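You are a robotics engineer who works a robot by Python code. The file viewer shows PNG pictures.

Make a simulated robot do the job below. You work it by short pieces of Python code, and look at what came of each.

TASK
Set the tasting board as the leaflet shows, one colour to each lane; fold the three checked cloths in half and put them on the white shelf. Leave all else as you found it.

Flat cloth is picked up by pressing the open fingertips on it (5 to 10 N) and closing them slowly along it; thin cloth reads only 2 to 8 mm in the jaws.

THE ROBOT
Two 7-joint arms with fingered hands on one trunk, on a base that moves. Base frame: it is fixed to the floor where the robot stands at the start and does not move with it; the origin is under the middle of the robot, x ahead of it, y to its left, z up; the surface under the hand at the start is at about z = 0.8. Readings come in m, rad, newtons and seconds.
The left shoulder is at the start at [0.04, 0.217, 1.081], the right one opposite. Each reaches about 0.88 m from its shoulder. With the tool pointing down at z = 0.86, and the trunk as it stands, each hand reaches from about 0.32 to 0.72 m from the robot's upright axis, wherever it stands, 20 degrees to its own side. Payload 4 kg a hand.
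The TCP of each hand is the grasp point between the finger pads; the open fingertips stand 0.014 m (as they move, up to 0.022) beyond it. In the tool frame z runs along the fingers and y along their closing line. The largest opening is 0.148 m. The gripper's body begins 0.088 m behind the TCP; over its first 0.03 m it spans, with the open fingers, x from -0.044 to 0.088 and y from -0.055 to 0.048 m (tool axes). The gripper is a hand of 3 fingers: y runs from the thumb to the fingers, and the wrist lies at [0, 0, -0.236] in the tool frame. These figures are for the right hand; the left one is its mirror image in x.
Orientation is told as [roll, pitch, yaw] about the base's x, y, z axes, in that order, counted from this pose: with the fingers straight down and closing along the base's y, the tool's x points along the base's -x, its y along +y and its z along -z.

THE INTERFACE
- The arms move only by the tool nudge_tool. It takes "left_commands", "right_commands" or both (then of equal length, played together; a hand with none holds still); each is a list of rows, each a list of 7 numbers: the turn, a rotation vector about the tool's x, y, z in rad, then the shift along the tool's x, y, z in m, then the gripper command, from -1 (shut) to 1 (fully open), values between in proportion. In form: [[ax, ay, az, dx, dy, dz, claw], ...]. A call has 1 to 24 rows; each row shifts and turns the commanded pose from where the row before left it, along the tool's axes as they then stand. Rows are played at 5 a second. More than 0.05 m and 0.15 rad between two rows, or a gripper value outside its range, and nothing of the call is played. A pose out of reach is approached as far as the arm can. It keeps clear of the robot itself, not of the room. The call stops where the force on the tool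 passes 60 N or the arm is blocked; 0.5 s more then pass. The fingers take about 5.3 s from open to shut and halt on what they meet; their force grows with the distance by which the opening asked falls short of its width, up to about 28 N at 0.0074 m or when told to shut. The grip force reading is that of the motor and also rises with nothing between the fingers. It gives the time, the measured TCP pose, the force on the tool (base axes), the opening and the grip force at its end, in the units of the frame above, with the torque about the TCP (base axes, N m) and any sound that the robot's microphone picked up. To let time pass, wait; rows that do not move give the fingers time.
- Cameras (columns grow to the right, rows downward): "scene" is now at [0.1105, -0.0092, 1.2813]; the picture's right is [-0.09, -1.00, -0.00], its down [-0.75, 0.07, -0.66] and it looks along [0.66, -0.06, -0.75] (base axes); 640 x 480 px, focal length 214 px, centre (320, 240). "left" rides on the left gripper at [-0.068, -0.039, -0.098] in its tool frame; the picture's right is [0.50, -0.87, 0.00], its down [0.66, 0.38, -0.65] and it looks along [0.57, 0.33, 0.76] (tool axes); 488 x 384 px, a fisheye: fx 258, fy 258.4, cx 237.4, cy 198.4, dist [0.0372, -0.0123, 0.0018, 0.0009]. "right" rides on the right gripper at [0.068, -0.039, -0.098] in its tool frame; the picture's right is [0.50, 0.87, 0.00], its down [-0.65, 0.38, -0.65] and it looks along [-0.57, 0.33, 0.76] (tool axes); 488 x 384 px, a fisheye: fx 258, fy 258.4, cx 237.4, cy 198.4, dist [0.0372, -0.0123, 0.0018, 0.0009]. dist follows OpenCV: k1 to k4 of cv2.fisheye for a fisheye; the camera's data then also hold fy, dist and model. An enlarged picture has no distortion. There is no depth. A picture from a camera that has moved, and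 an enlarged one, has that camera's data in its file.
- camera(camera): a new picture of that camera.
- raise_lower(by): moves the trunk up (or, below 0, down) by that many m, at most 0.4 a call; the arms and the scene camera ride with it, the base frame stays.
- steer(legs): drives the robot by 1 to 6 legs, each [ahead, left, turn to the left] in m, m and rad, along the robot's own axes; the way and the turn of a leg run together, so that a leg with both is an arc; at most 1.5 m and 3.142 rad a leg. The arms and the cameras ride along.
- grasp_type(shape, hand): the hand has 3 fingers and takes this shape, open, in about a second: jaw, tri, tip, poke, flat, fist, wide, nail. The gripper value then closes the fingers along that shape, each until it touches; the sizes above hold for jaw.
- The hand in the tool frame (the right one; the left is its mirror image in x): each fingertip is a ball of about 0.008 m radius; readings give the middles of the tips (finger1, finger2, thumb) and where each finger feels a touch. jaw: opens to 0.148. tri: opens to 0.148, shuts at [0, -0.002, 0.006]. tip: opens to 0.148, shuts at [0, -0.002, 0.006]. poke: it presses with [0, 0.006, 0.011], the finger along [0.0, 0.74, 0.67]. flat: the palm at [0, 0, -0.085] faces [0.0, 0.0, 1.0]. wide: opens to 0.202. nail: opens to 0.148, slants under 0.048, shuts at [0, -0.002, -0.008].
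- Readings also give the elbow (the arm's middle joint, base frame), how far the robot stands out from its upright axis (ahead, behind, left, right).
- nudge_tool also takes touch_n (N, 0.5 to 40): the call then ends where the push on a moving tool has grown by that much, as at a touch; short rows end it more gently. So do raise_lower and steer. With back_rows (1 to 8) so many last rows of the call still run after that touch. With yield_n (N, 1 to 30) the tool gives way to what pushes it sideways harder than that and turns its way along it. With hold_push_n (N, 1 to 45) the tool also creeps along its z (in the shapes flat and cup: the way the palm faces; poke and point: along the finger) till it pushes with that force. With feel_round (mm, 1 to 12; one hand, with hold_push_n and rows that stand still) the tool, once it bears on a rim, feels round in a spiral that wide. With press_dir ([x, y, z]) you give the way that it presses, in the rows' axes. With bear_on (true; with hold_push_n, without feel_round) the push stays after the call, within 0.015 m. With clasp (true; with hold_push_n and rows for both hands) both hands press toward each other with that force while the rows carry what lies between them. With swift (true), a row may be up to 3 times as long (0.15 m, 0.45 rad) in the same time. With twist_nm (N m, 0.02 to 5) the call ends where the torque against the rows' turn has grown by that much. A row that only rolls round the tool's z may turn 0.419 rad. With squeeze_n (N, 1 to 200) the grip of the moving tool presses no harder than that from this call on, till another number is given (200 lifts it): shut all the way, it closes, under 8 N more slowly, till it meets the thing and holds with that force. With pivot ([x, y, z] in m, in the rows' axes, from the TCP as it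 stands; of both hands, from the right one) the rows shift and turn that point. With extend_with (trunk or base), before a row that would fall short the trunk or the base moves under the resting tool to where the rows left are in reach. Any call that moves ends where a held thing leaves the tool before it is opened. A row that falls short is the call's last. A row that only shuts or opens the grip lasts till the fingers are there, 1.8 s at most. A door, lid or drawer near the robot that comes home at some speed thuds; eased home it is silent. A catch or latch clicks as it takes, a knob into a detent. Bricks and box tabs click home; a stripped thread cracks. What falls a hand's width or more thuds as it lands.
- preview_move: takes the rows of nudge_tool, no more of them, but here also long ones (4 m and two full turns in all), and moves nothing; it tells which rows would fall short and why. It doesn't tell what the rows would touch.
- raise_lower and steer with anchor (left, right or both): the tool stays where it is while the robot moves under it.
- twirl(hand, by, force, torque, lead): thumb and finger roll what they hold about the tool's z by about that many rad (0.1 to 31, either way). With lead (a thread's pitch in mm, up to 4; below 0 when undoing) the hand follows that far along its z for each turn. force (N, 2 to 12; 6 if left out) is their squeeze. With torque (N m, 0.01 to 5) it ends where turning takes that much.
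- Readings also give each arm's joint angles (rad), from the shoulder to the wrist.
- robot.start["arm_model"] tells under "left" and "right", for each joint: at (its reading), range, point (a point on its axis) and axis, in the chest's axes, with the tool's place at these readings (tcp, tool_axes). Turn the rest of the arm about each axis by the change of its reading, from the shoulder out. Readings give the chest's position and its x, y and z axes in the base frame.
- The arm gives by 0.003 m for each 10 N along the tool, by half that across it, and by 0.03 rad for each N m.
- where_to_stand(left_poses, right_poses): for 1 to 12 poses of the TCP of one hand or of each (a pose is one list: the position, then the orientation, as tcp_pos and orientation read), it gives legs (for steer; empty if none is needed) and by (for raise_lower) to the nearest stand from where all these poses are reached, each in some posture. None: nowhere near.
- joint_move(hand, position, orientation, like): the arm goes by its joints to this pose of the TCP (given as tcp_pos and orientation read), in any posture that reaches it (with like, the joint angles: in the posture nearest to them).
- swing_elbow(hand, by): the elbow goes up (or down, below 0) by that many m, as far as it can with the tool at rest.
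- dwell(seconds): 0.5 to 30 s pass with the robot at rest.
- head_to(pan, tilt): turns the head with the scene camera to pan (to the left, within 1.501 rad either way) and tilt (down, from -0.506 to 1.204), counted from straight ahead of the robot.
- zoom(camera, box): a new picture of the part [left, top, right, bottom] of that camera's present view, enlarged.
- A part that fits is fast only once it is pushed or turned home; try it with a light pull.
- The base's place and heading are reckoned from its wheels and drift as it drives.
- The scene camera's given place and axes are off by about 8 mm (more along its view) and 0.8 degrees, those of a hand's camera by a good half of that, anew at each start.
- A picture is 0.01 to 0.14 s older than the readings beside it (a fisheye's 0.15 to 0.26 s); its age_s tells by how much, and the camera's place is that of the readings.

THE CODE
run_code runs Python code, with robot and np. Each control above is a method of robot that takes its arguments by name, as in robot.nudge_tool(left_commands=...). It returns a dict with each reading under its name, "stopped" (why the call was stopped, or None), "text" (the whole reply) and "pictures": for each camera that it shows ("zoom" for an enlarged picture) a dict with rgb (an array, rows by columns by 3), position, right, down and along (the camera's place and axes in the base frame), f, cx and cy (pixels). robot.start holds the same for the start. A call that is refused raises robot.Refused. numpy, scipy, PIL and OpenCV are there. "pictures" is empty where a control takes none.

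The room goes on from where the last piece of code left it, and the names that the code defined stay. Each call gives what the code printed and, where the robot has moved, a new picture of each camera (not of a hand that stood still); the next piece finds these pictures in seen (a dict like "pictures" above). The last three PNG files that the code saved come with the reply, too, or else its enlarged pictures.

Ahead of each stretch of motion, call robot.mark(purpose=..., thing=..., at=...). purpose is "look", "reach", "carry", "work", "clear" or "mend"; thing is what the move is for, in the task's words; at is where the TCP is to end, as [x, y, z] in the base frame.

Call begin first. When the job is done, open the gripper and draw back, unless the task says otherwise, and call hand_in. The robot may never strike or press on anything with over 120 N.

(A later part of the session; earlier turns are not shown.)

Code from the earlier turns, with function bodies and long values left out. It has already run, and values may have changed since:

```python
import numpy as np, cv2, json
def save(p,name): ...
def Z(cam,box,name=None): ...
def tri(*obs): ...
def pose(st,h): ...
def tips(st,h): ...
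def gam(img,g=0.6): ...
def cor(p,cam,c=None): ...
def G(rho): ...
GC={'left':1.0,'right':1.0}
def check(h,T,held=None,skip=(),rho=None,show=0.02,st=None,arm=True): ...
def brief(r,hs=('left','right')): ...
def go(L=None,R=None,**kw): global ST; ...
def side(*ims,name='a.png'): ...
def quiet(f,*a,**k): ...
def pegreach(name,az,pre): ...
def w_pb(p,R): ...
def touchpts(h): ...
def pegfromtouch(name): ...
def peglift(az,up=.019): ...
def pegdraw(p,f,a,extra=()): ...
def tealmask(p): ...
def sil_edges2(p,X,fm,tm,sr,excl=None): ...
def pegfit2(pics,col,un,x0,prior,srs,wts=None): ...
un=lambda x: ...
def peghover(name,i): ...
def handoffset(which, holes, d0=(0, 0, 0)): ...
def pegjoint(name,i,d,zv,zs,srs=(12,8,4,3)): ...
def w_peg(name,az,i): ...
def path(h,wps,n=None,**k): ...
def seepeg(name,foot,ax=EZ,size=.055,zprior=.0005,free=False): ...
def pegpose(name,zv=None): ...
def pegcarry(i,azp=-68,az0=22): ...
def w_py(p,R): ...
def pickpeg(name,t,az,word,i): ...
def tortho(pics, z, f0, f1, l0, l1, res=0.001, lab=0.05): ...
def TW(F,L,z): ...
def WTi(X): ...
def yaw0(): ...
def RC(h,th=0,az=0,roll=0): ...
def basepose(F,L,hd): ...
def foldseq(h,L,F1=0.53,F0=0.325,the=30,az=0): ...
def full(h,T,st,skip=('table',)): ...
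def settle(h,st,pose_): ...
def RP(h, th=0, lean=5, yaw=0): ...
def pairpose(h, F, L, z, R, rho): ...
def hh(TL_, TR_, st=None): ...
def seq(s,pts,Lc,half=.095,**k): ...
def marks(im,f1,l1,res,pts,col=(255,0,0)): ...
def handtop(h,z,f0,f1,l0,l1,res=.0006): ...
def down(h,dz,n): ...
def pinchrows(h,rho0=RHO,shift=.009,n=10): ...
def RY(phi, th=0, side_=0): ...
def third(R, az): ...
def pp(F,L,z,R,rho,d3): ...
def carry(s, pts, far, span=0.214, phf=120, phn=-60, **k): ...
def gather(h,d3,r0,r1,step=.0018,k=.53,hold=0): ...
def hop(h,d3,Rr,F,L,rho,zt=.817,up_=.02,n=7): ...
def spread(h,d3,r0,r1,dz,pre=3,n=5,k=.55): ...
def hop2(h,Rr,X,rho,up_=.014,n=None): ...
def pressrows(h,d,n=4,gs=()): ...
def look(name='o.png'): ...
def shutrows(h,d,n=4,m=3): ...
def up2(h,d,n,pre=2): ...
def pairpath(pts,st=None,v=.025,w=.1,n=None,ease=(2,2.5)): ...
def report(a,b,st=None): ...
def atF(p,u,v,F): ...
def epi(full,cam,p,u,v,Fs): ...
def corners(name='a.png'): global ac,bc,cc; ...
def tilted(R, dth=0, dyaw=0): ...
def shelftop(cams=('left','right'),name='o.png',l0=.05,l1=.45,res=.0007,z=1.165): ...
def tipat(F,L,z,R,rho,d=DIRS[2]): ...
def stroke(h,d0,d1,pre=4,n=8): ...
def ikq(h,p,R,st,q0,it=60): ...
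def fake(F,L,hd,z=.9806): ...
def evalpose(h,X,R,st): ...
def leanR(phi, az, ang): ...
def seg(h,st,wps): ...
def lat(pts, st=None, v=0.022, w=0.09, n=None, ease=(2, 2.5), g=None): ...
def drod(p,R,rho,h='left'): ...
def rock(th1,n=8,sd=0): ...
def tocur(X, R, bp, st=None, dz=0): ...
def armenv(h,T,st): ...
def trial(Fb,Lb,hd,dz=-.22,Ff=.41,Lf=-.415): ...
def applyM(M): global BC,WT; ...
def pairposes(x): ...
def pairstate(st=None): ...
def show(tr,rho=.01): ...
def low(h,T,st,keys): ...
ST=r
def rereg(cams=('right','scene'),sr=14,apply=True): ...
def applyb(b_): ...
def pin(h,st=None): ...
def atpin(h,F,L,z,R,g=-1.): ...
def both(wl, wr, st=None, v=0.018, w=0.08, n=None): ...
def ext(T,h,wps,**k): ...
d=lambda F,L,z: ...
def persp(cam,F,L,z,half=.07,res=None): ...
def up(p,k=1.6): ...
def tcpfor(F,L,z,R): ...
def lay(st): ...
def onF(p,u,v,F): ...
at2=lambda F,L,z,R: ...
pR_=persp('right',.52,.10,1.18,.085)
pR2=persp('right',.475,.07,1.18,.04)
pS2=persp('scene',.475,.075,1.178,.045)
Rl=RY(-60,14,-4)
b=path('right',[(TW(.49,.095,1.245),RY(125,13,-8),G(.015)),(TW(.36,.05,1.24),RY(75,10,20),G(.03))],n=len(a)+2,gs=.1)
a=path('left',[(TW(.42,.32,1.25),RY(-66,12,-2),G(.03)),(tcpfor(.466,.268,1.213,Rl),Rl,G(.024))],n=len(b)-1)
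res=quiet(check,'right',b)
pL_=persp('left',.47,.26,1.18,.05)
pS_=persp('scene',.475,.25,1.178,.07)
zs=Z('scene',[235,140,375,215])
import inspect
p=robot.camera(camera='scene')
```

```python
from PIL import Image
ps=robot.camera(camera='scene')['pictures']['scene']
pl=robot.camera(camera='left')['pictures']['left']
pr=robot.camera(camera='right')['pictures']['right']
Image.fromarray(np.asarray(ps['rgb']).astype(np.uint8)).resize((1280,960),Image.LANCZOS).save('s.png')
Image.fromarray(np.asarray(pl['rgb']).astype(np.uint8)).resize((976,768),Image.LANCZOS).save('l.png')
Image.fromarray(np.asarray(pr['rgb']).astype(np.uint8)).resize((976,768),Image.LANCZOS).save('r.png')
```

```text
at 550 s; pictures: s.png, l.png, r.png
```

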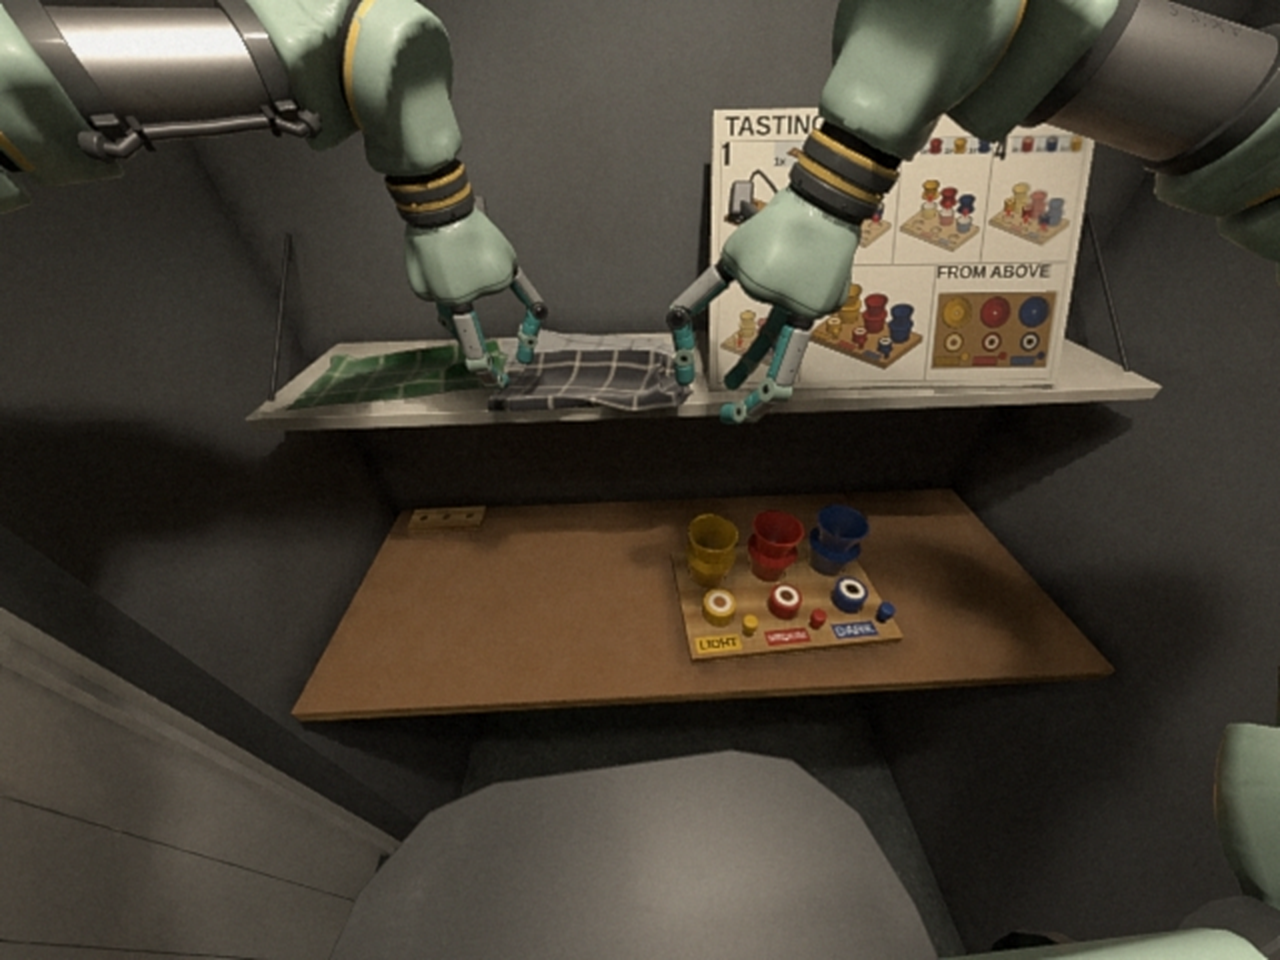

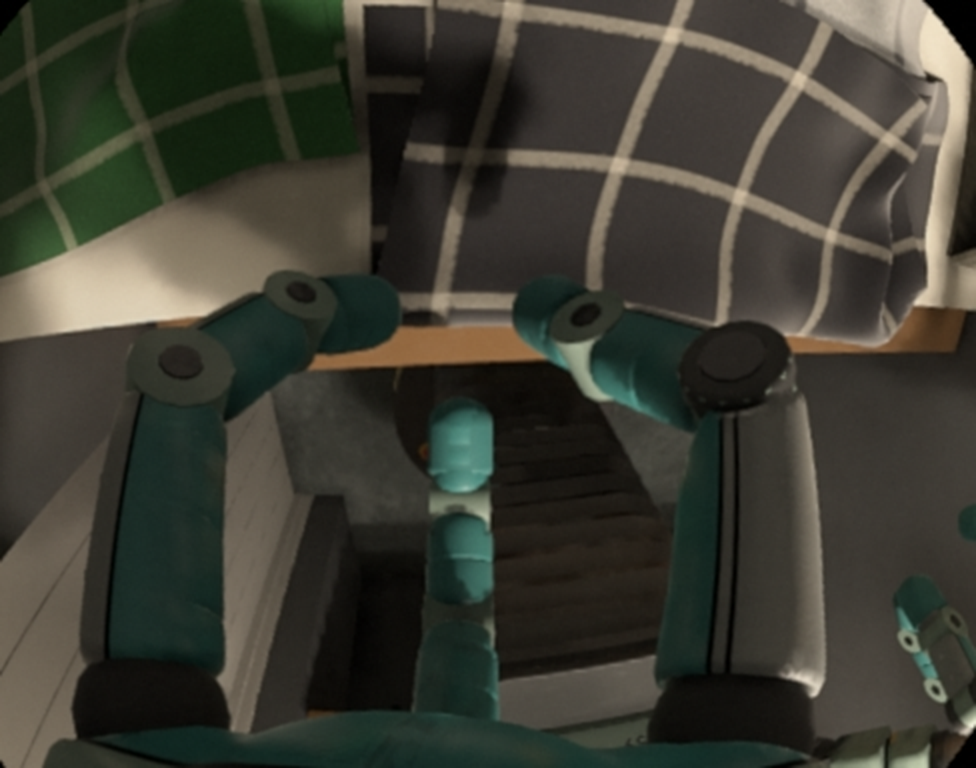

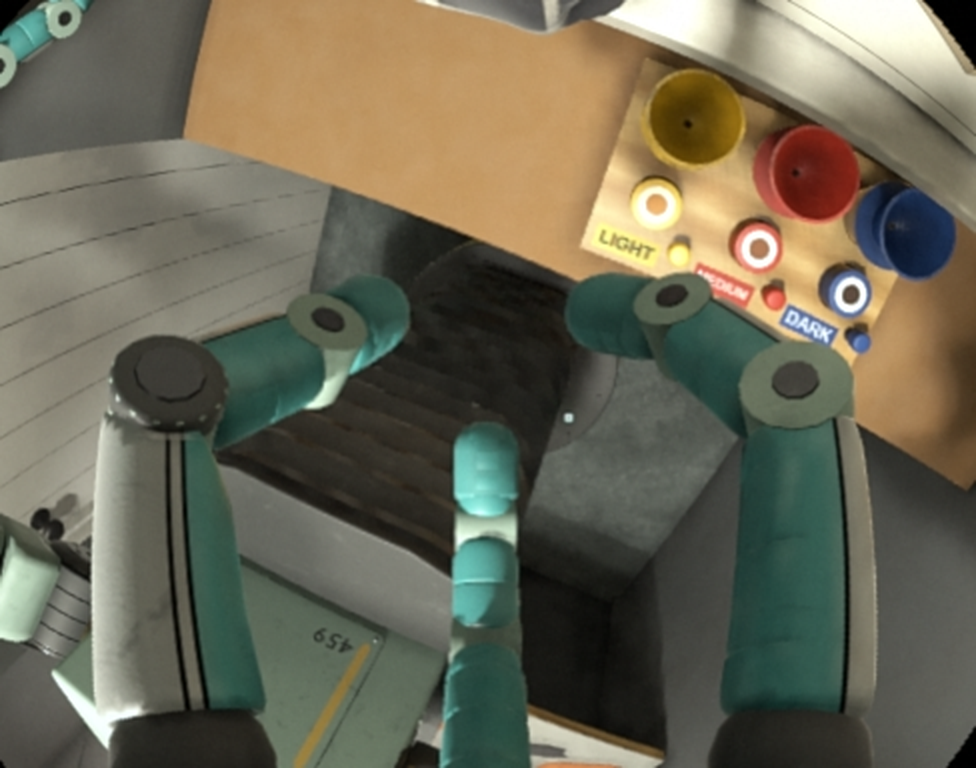

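```python
X,e=tri((pL_,200,264),(pS_,213,274));print(WTi(X),e)
print(np.round(WTi(tips(ST,'left')),4))
a=up(pL_);b=up(pS_)
side(a,b,name='a.png')
q=persp('scene',0.5,0.17,1.175,half=.16)
save(gam(q['rgb']),'b.png')
q2=Z('left',[150,0,488,200]);save(gam(q2['rgb']),'c.png')
```

```text
[0.4681 0.2707 1.1747] [0.0007, 0.0007]
[[0.4779 0.287  1.2152]
 [0.442  0.2658 1.2085]
 [0.477  0.2454 1.2178]]
at 550 s; pictures: a.png, b.png, c.png
```

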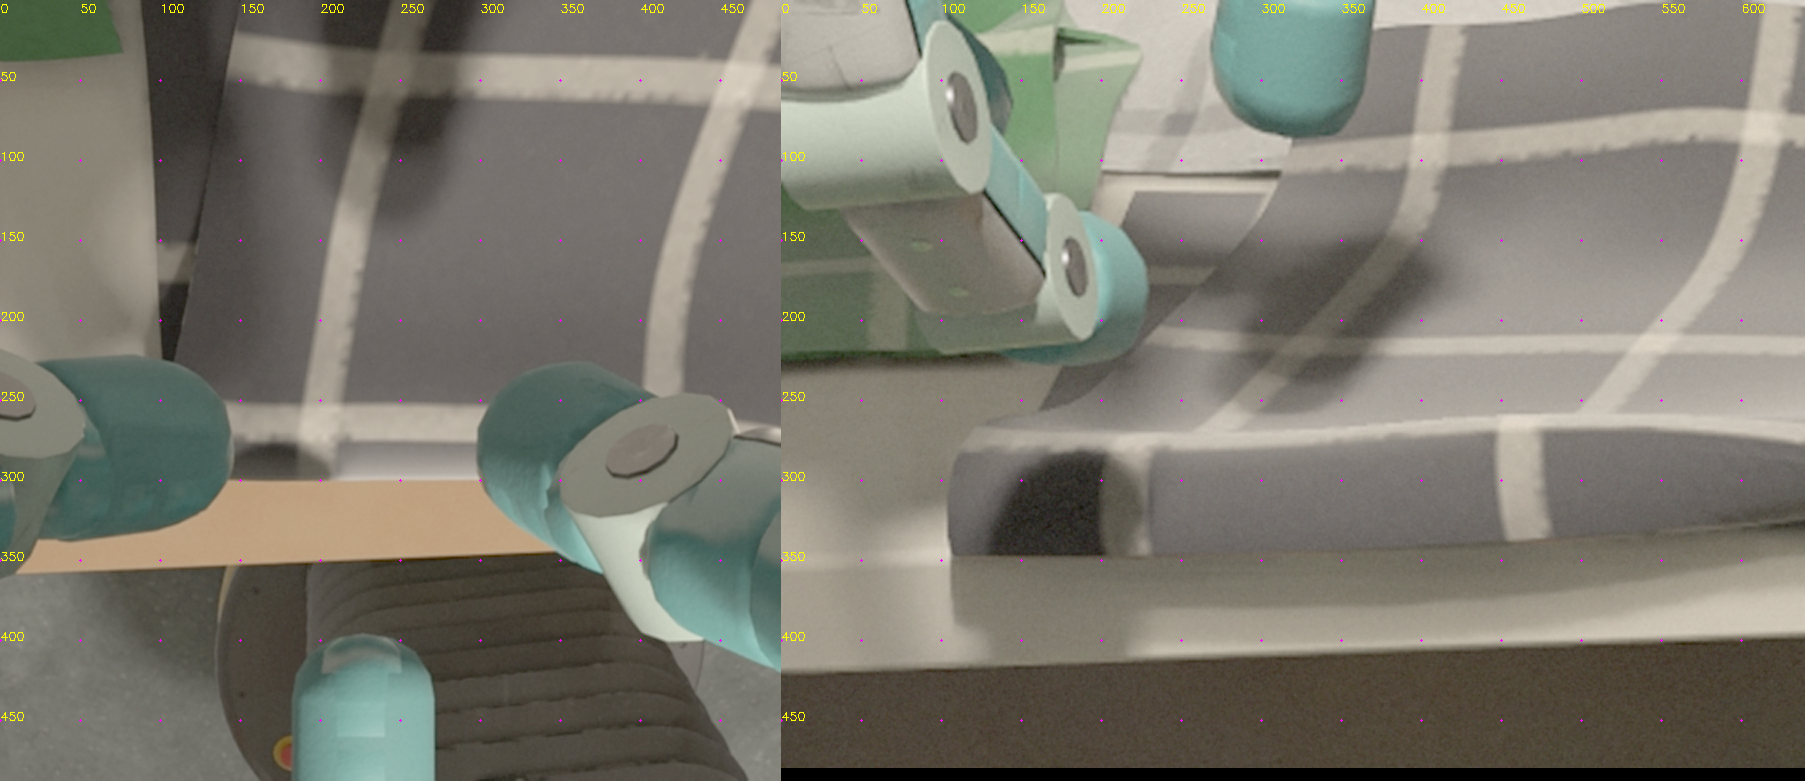

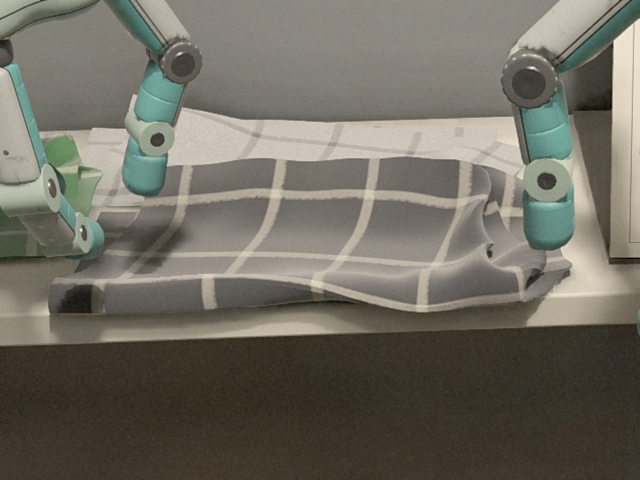

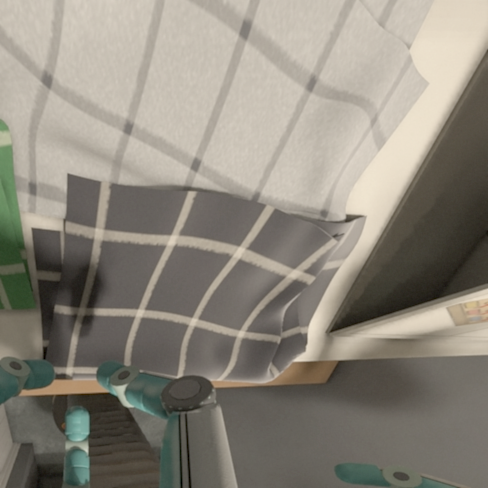

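```python
print(np.round(ST['left_joint angles'],2),np.round(ST['right_joint angles'],2))
for phi in (-120,-60,0):
    R=RY(phi,14,0);loc=np.array(ST['left_fingertips']);print(phi,np.round([WTi(tcpfor(.465,.267,1.172,R)+R@x) for x in loc],3).tolist())
```

```text
[ 2.22  0.37 -1.87  1.39 -1.64  1.72 -0.7 ] [ 2.15  0.72 -1.52  1.87 -1.63  1.76 -0.58]
-120 [[0.489, 0.267, 1.179], [0.453, 0.288, 1.17], [0.454, 0.246, 1.17]]
-60 [[0.477, 0.288, 1.176], [0.441, 0.267, 1.167], [0.476, 0.247, 1.176]]
0 [[0.453, 0.288, 1.17], [0.453, 0.246, 1.17], [0.488, 0.267, 1.178]]
at 550 s; pictures: none, as the robot has not moved
```

```python
for phi in (-120,-90,-60,-30,0):
  for sd in (0,-6):
    g=GC['left'];W=[(0.465,.267,1.172,RY(phi,14,sd)),(0.44,.275,1.26,RY(phi,14,sd)),(0.34,.29,1.33,RY(phi,20,-6)),(0.45,.268,1.32,RY(phi,30,-6)),(0.603,.268,1.298,RY(phi,30,-6)),(0.535,.268,1.238,RY(phi,30,-6)),(0.483,.268,1.187,RY(phi,30,-6))]
    T=path('left',[(tcpfor(*w),w[3],g) for w in W])
    print(phi,sd,full('left',T,ST))
```

```text
-120 0 j1 0.41 q4 0.69-1.72 err 0.000 [(0.0009, 'shelf', 'f2'), (0.0456, 'wall', 'f0'), (0.0561, 'lwall', 'elbow')]
-120 -6 j1 0.42 q4 0.69-1.72 err 0.000 [(0.0007, 'shelf', 'f1'), (0.0456, 'wall', 'f0'), (0.0552, 'lwall', 'elbow')]
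-90 0 j1 0.42 q4 0.69-1.72 err 0.000 [(0.0017, 'shelf', 'f2'), (0.0494, 'wall', 'f0'), (0.0547, 'lwall', 'elbow')]
-90 -6 j1 0.43 q4 0.69-1.72 err 0.000 [(0.0038, 'shelf', 'f2'), (0.0494, 'wall', 'f0'), (0.054, 'lwall', 'elbow')]
-60 0 j1 0.43 q4 0.69-1.72 err 0.000 [(0.0063, 'shelf', 'f1'), (0.0457, 'wall', 'cam'), (0.0532, 'lwall', 'elbow')]
-60 -6 j1 0.43 q4 0.69-1.72 err 0.000 [(0.0063, 'shelf', 'f1'), (0.0457, 'wall', 'cam'), (0.0527, 'lwall', 'elbow')]
-30 0 j1 0.44 q4 0.69-1.72 err 0.000 [(0.0017, 'shelf', 'f0'), (0.0516, 'lwall', 'elbow'), (0.0541, 'wall', 'cam')]
-30 -6 j1 0.44 q4 0.69-1.72 err 0.000 [(-0.0002, 'shelf', 'f0'), (0.0514, 'lwall', 'elbow'), (0.0541, 'wall', 'cam')]
0 0 j1 0.45 q4 0.69-1.72 err 0.000 [(0.0004, 'shelf', 'f0'), (0.0487, 'wall', 'f2'), (0.0497, 'lwall', 'elbow')]
0 -6 j1 0.45 q4 0.69-1.72 err 0.000 [(-0.0012, 'shelf', 'f0'), (0.0487, 'wall', 'f2'), (0.0499, 'lwall', 'elbow')]
at 550 s; pictures: none, as the robot has not moved
```

```python
R0=RY(0,10,0)
W=[(0.463,.267,1.198,RY(-12,11,-1)),(0.462,.267,1.183,R0),(0.462,.267,1.1705,R0)]
T=path('left',[(tcpfor(*w),w[3],GC['left']) for w in W],v=.008,w=.12)
print(len(T),full('left',T,ST))
robot.mark(purpose='reach',thing='dark checked cloth',at=[float(x) for x in T[-1][0]])
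go(L=T,touch_n=5)
print(np.round(WTi(tips(ST,'left')),4),ST.get('left_touch'))
a=persp('left',.468,.267,1.172,half=.06);b=persp('scene',.468,.267,1.172,half=.07);side(up(a),up(b),name='a.png')
```

```text
14 j3 0.67 q4 1.37-1.41 err 0.000 [(0.0032, 'shelf', 'f0'), (0.0853, 'lwall', 'elbow'), (0.1436, 'wall', 'cam')]
left err mm [ 0.4  2.5 -0.6] rot [-0.002 -0.003 -0.004]
t 553.8 stopped None
  left [0.4907, 0.2058, 1.1773] [-0.178, 0.002, 1.443] F [0.0, 0.0, -0.1] w 0.0331 gf 0.2 elb [0.279, 0.438, 1.398] q [2.155, 0.349, -1.888, 1.422, -1.7, 1.749, 0.377]
  > left joints allow a turn about the tool's z of: [3.316, -2.618]
  > stops so far: 1
[[0.4499 0.2907 1.1686]
 [0.45   0.2485 1.1691]
 [0.4853 0.2696 1.1748]] None
at 554 s; pictures: scene, left, a.png
```

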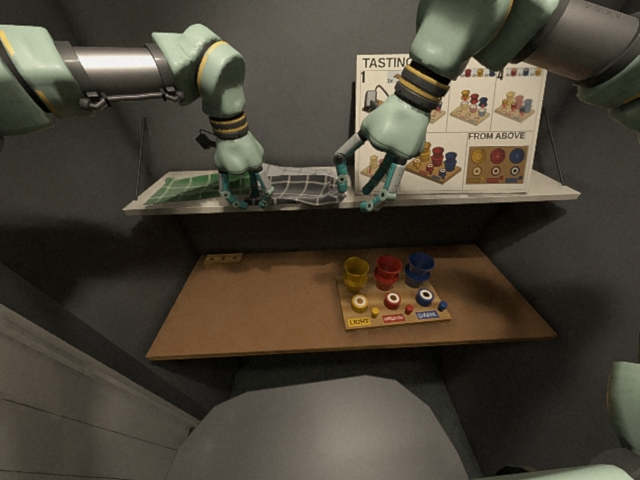

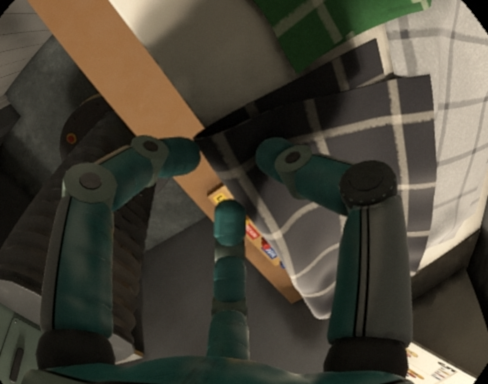

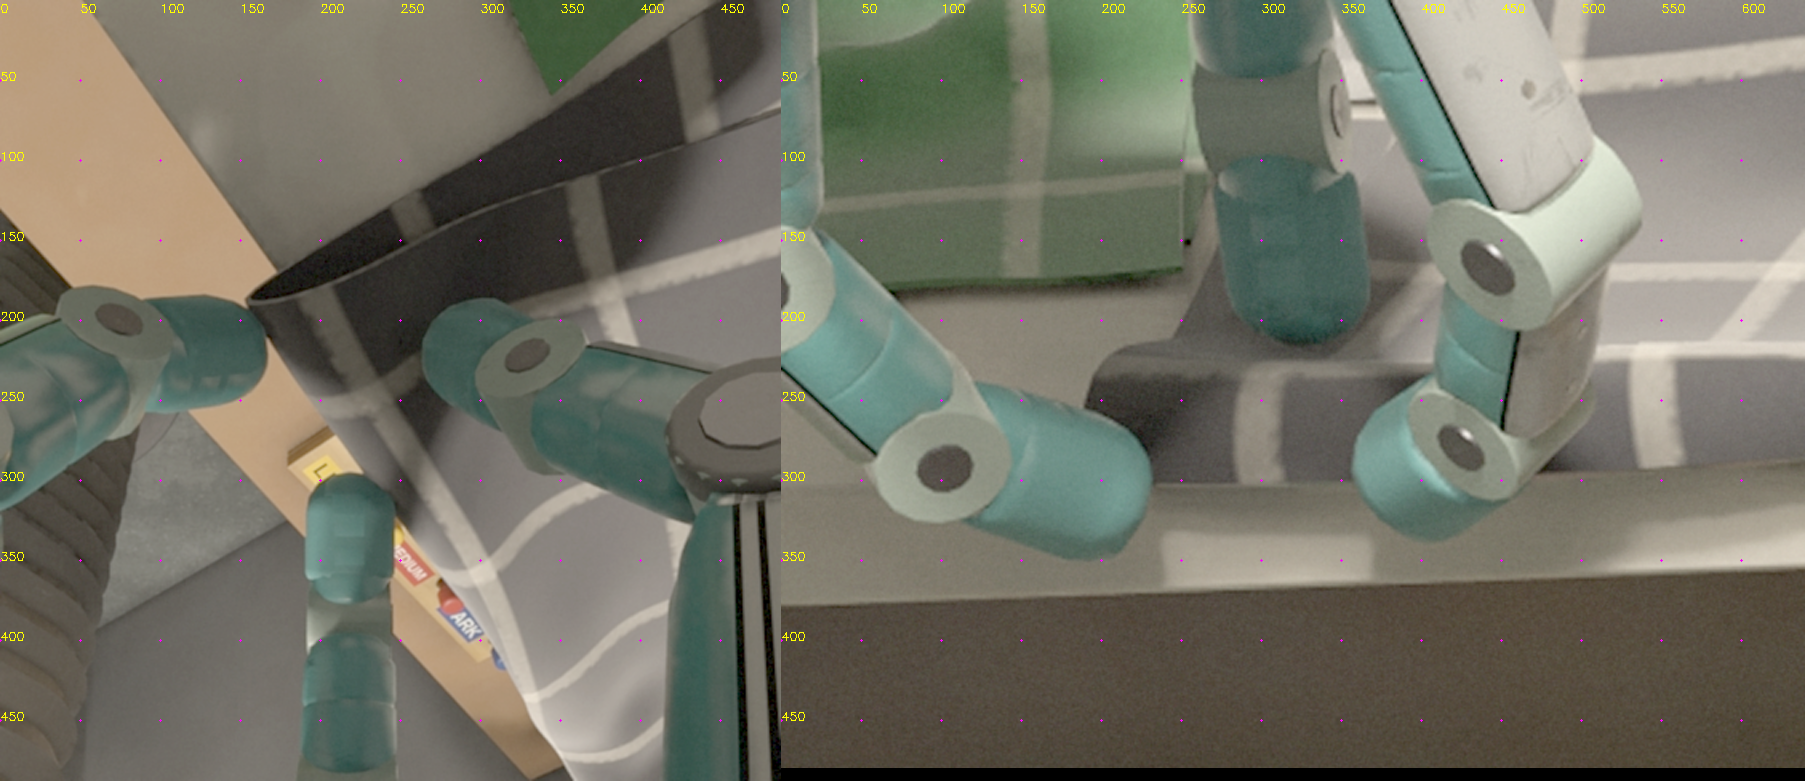

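```python
T=shutrows('left',(-.002,0,0),n=4,m=7)
robot.mark(purpose='reach',thing='dark checked cloth',at=[float(x) for x in T[-1][0]])
go(L=T,squeeze_n=9)
print(np.round(WTi(tips(ST,'left')),4),ST.get('left_touch'),ST['left_fingertips'])
a=persp('left',.464,.267,1.172,half=.05);b=persp('scene',.468,.267,1.172,half=.07);side(up(a),up(b),name='a.png')
```

```text
left err mm [-0.4  0.4  0.8] rot [0. 0. 0.]
t 558.0 stopped None
  left [0.4883, 0.2064, 1.1781] [-0.178, 0.002, 1.443] F [0.1, 0.2, 0.8] w 0.0 gf 8.9 elb [0.278, 0.44, 1.399] q [2.159, 0.353, -1.887, 1.433, -1.7, 1.749, 0.384]
  > left_mean force: [0.17, 0.22, 0.78]
  > right_mean force: [0.01, 0.55, -0.47]
  > left joints allow a turn about the tool's z of: [3.316, -2.618]
  > stops so far: 1
[[0.4564 0.2754 1.1692]
 [0.4566 0.264  1.1707]
 [0.4666 0.2699 1.1719]] None [[-0.0056, 0.0035, 0.0084], [0.0058, 0.003, 0.007], [-0.0001, -0.007, 0.0076]]
at 558 s; pictures: scene, left, a.png
```

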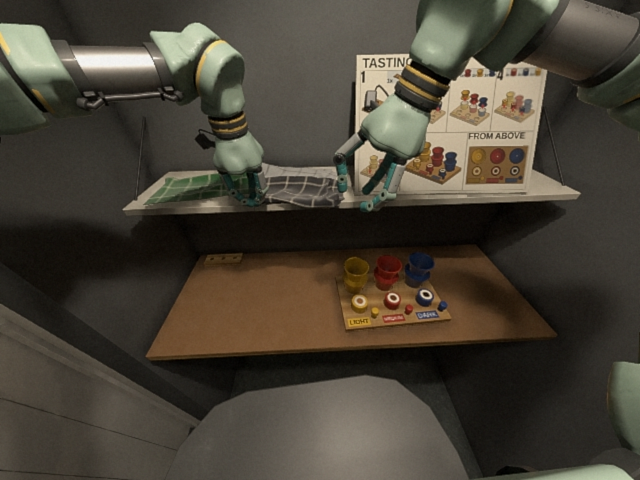

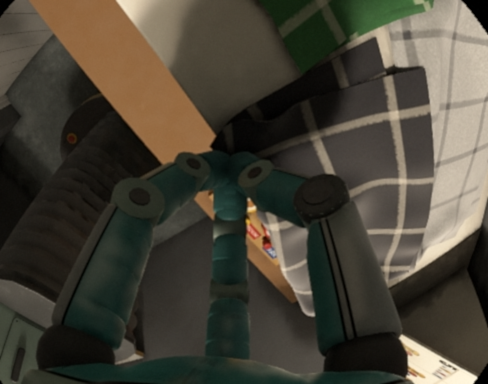

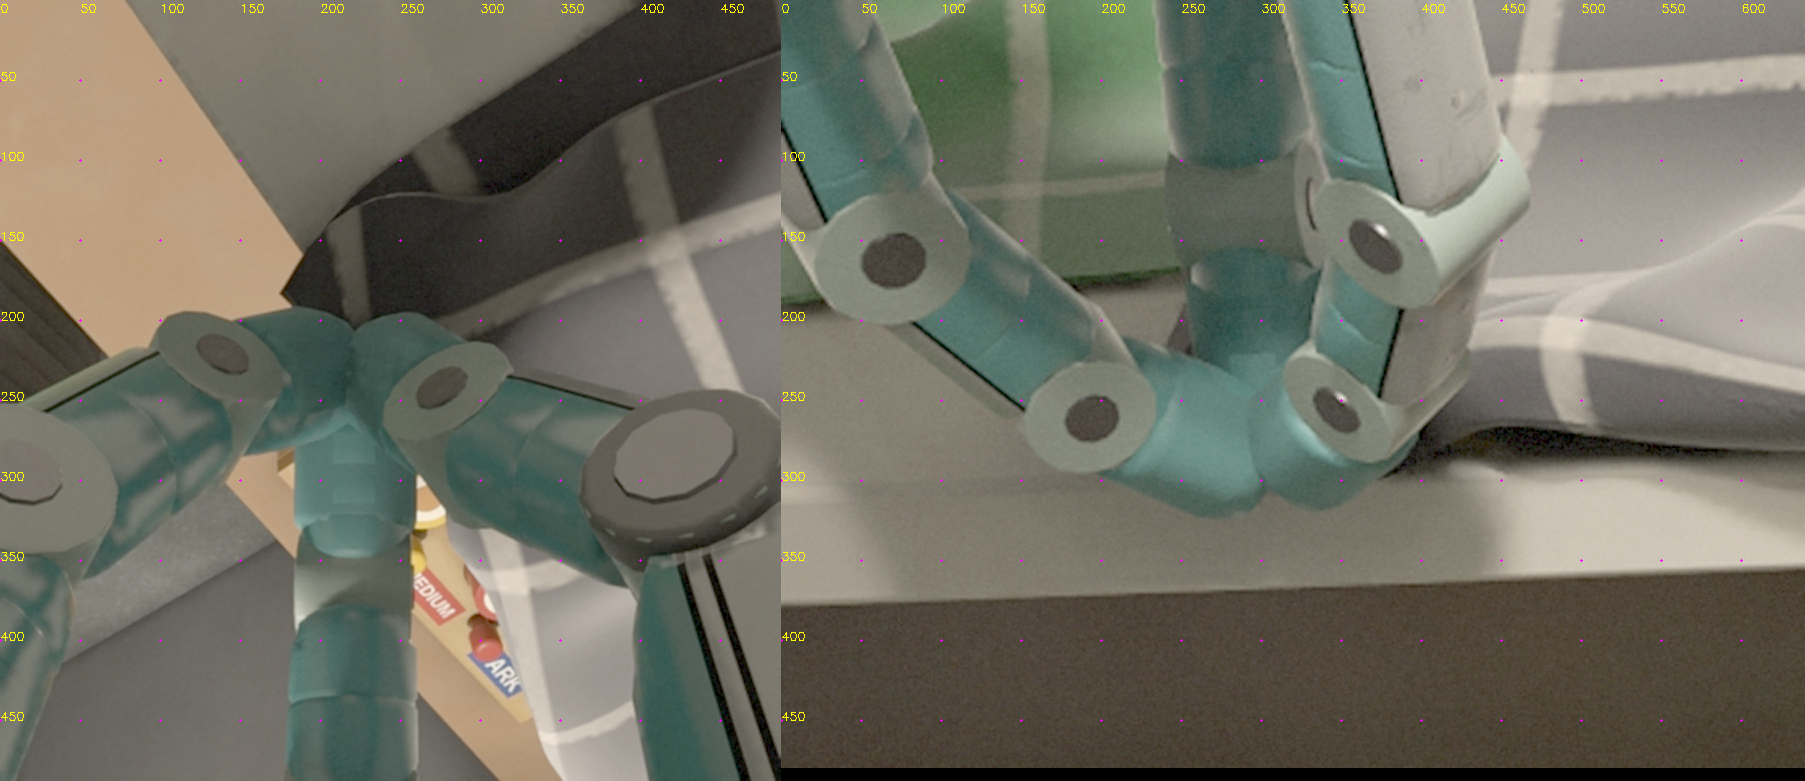

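```python
T=up2('left',(-.002,0,.018),4,pre=0)
robot.mark(purpose='carry',thing='dark checked cloth',at=[float(x) for x in T[-1][0]])
go(L=T)
print(np.round(WTi(tips(ST,'left')),4),ST.get('left_touch'),ST['left_fingertips'])
a=persp('left',.464,.267,1.175,half=.05);b=persp('scene',.468,.24,1.18,half=.09);side(up(a),up(b),name='a.png')
```

```text
left err mm [ 0.1 -0.5 -0.4] rot [0. 0. 0.]
t 559.3 stopped None
  left [0.4864, 0.2061, 1.1957] [-0.178, 0.002, 1.443] F [0.0, 0.2, -0.4] w 0.0 gf 6.9 elb [0.273, 0.437, 1.408] q [2.189, 0.344, -1.887, 1.403, -1.686, 1.784, 0.347]
  > left joints allow a turn about the tool's z of: [3.316, -2.618]
  > stops so far: 1
[[0.455  0.2754 1.1875]
 [0.4548 0.2629 1.1873]
 [0.4647 0.2693 1.1895]] None [[-0.0061, 0.0029, 0.0078], [0.0064, 0.0031, 0.008], [-0.0001, -0.007, 0.0076]]
at 560 s; pictures: scene, left, a.png
```

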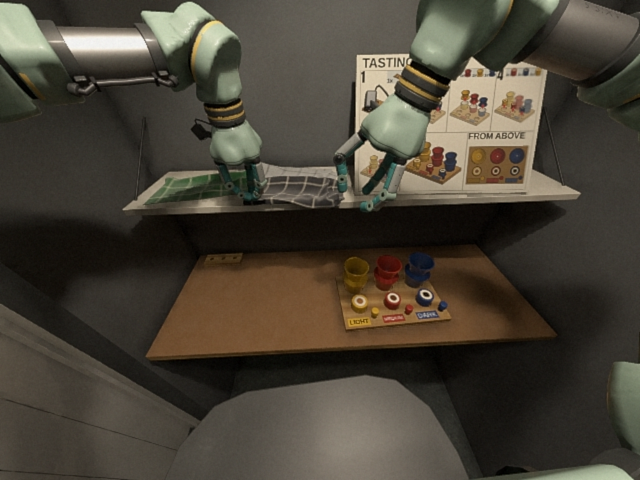

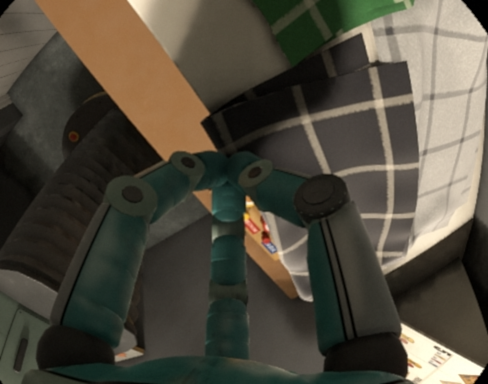

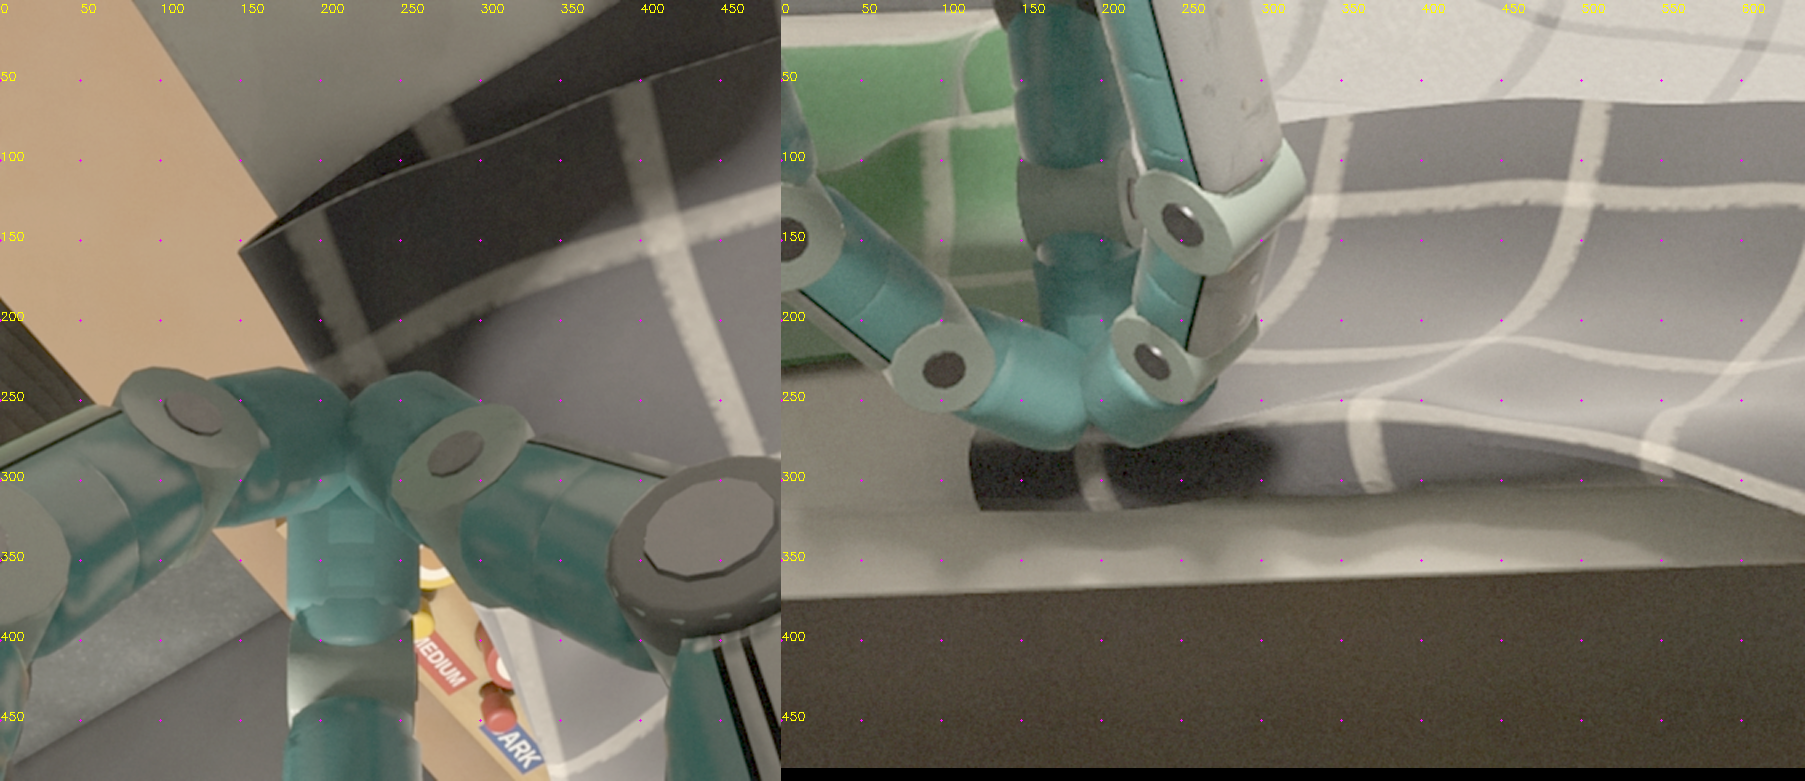

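```python
pl=cor(robot.camera(camera='left')['pictures']['left'],'left')
im=tortho([pl],1.166,0.42,0.62,0.02,0.34,res=.0004,lab=.02)
save(im,'a.png')
a=persp('left',.54,.275,1.168,half=.05);b=persp('scene',.54,.26,1.168,half=.07);pa,pb=a,b
side(up(a),up(b),name='b.png')
a=persp('left',.54,.08,1.168,half=.08);b=persp('scene',.52,.08,1.168,half=.07);pc,pd=a,b
side(up(a),up(b),name='c.png')
```

```text
at 560 s; pictures: a.png, b.png, c.png
```

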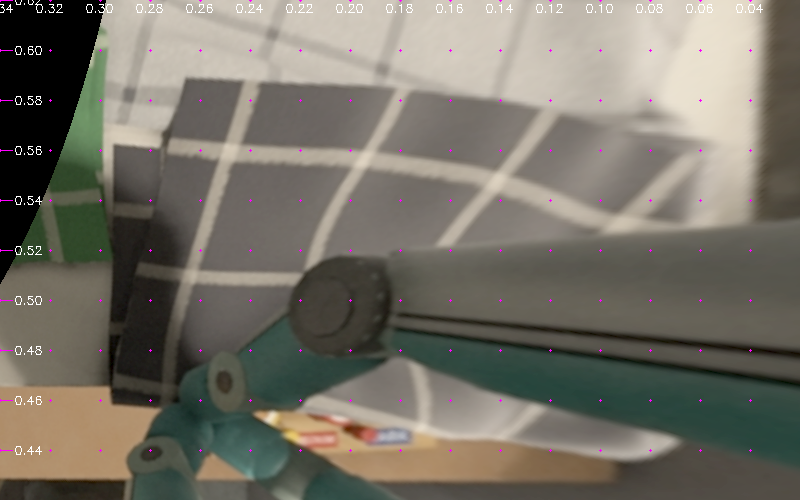

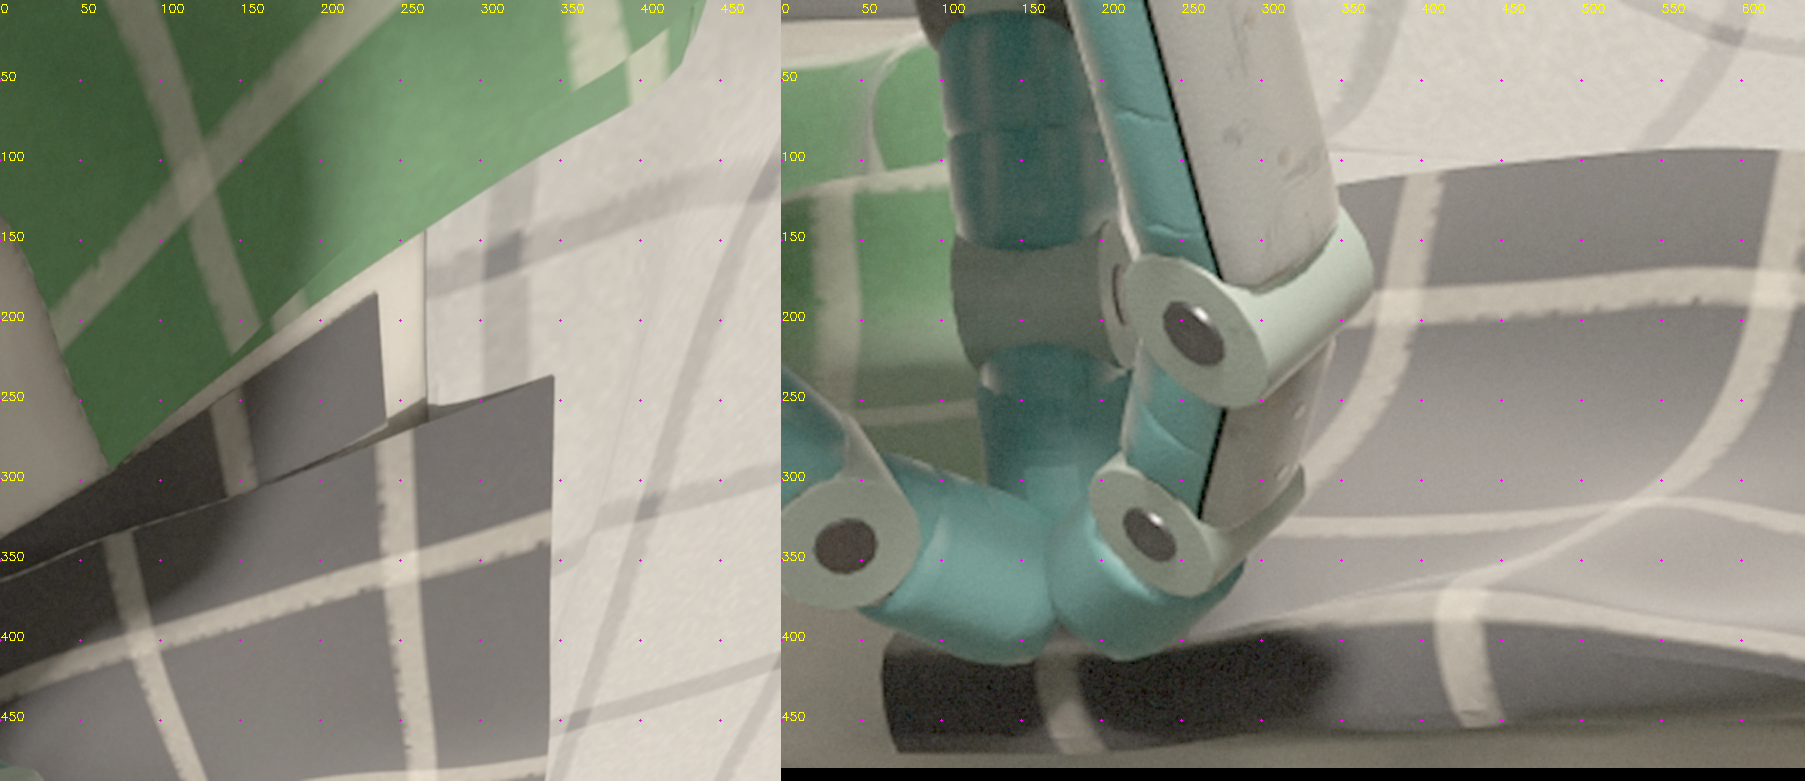

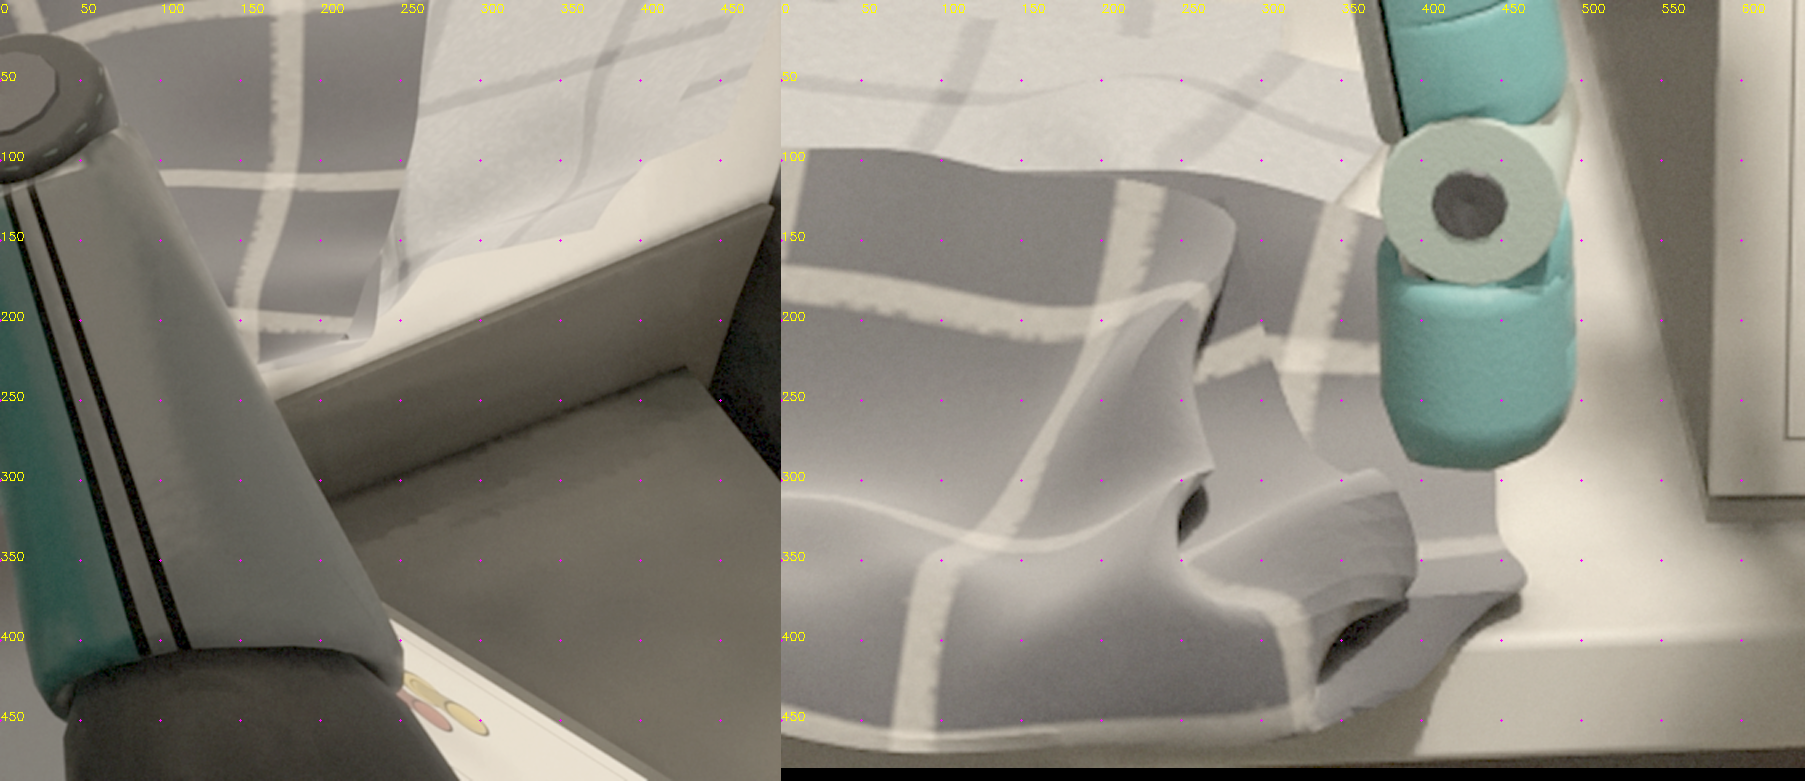

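```python
R1=RY(0,30,0);g1=G(.026)
W=[((0.457,.269,1.190),RY(0,26,0),g1),((0.4585,.269,1.175),R1,g1),((0.4595,.269,1.1625),R1,g1)]
T=path('left',[(tcpfor(*w[0],w[1]),w[1],w[2]) for w in W],v=.007,w=.07,gs=.07)
print(len(T),full('left',T,ST))
robot.mark(purpose='mend',thing='dark checked cloth',at=[float(x) for x in T[-1][0]])
go(L=T,touch_n=5)
print(np.round(WTi(tips(ST,'left')),4),ST.get('left_touch'),ST['left_fingertips'])
p,R=pose(ST,'left');pd_=[float(x) for x in R.T@np.array([0,0,-1.])]
if not ST['stopped']:
    r=robot.nudge_tool(left_commands=[[0,0,0,0,0,0,g1]]*5,hold_push_n=4,press_dir=pd_);ST=r;brief(r,['left'])
print(np.round(WTi(tips(ST,'left')),4),ST.get('left_touch'),ST['left_fingertips'])
a=persp('left',.464,.267,1.168,half=.06);b=persp('scene',.468,.26,1.17,half=.07);side(up(a),up(b),name='a.png')
```

```text
15 j4 0.68 q4 1.40-1.84 err 0.000 [(0.0018, 'shelf', 'f2'), (0.0569, 'lwall', 'elbow'), (0.1712, 'wall', 'f2')]
left err mm [-0.1  0.4  0.1] rot [0.    0.004 0.002]
t 563.3 stopped None
  left [0.4855, 0.2063, 1.1691] [-0.52, 0.0, 1.449] F [0.1, 0.7, -0.3] w 0.0346 gf 0.1 elb [0.264, 0.481, 1.399] q [2.185, 0.471, -1.876, 1.84, -1.988, 1.496, 0.855]
  > left joints allow a turn about the tool's z of: [3.84, -2.618]
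  > stops so far: 1
[[0.4471 0.2913 1.1578]
 [0.4473 0.2467 1.1577]
 [0.4805 0.2694 1.1769]] None [[-0.0219, 0.0129, 0.0056], [0.0227, 0.0129, 0.0058], [0.0, -0.0255, 0.0056]]
t 564.6 stopped None
  left [0.4857, 0.2064, 1.1617] [-0.522, 0.0, 1.447] F [-0.1, 1.2, 2.5] w 0.0349 gf 0.1 elb [0.266, 0.482, 1.395] q [2.171, 0.473, -1.881, 1.852, -2.005, 1.487, 0.874]
  > left_mean force: [0.12, 0.98, 0.26]
  > right_mean force: [-0.01, 0.56, -0.41]
  > left joints allow a turn about the tool's z of: [3.84, -2.618]
  > stops so far: 1
[[0.4474 0.2914 1.1504]
 [0.4475 0.2468 1.1502]
 [0.4806 0.2695 1.1696]] None [[-0.0219, 0.0129, 0.0056], [0.0227, 0.0129, 0.0058], [0.0, -0.0255, 0.0056]]
at 565 s; pictures: scene, left, a.png
```

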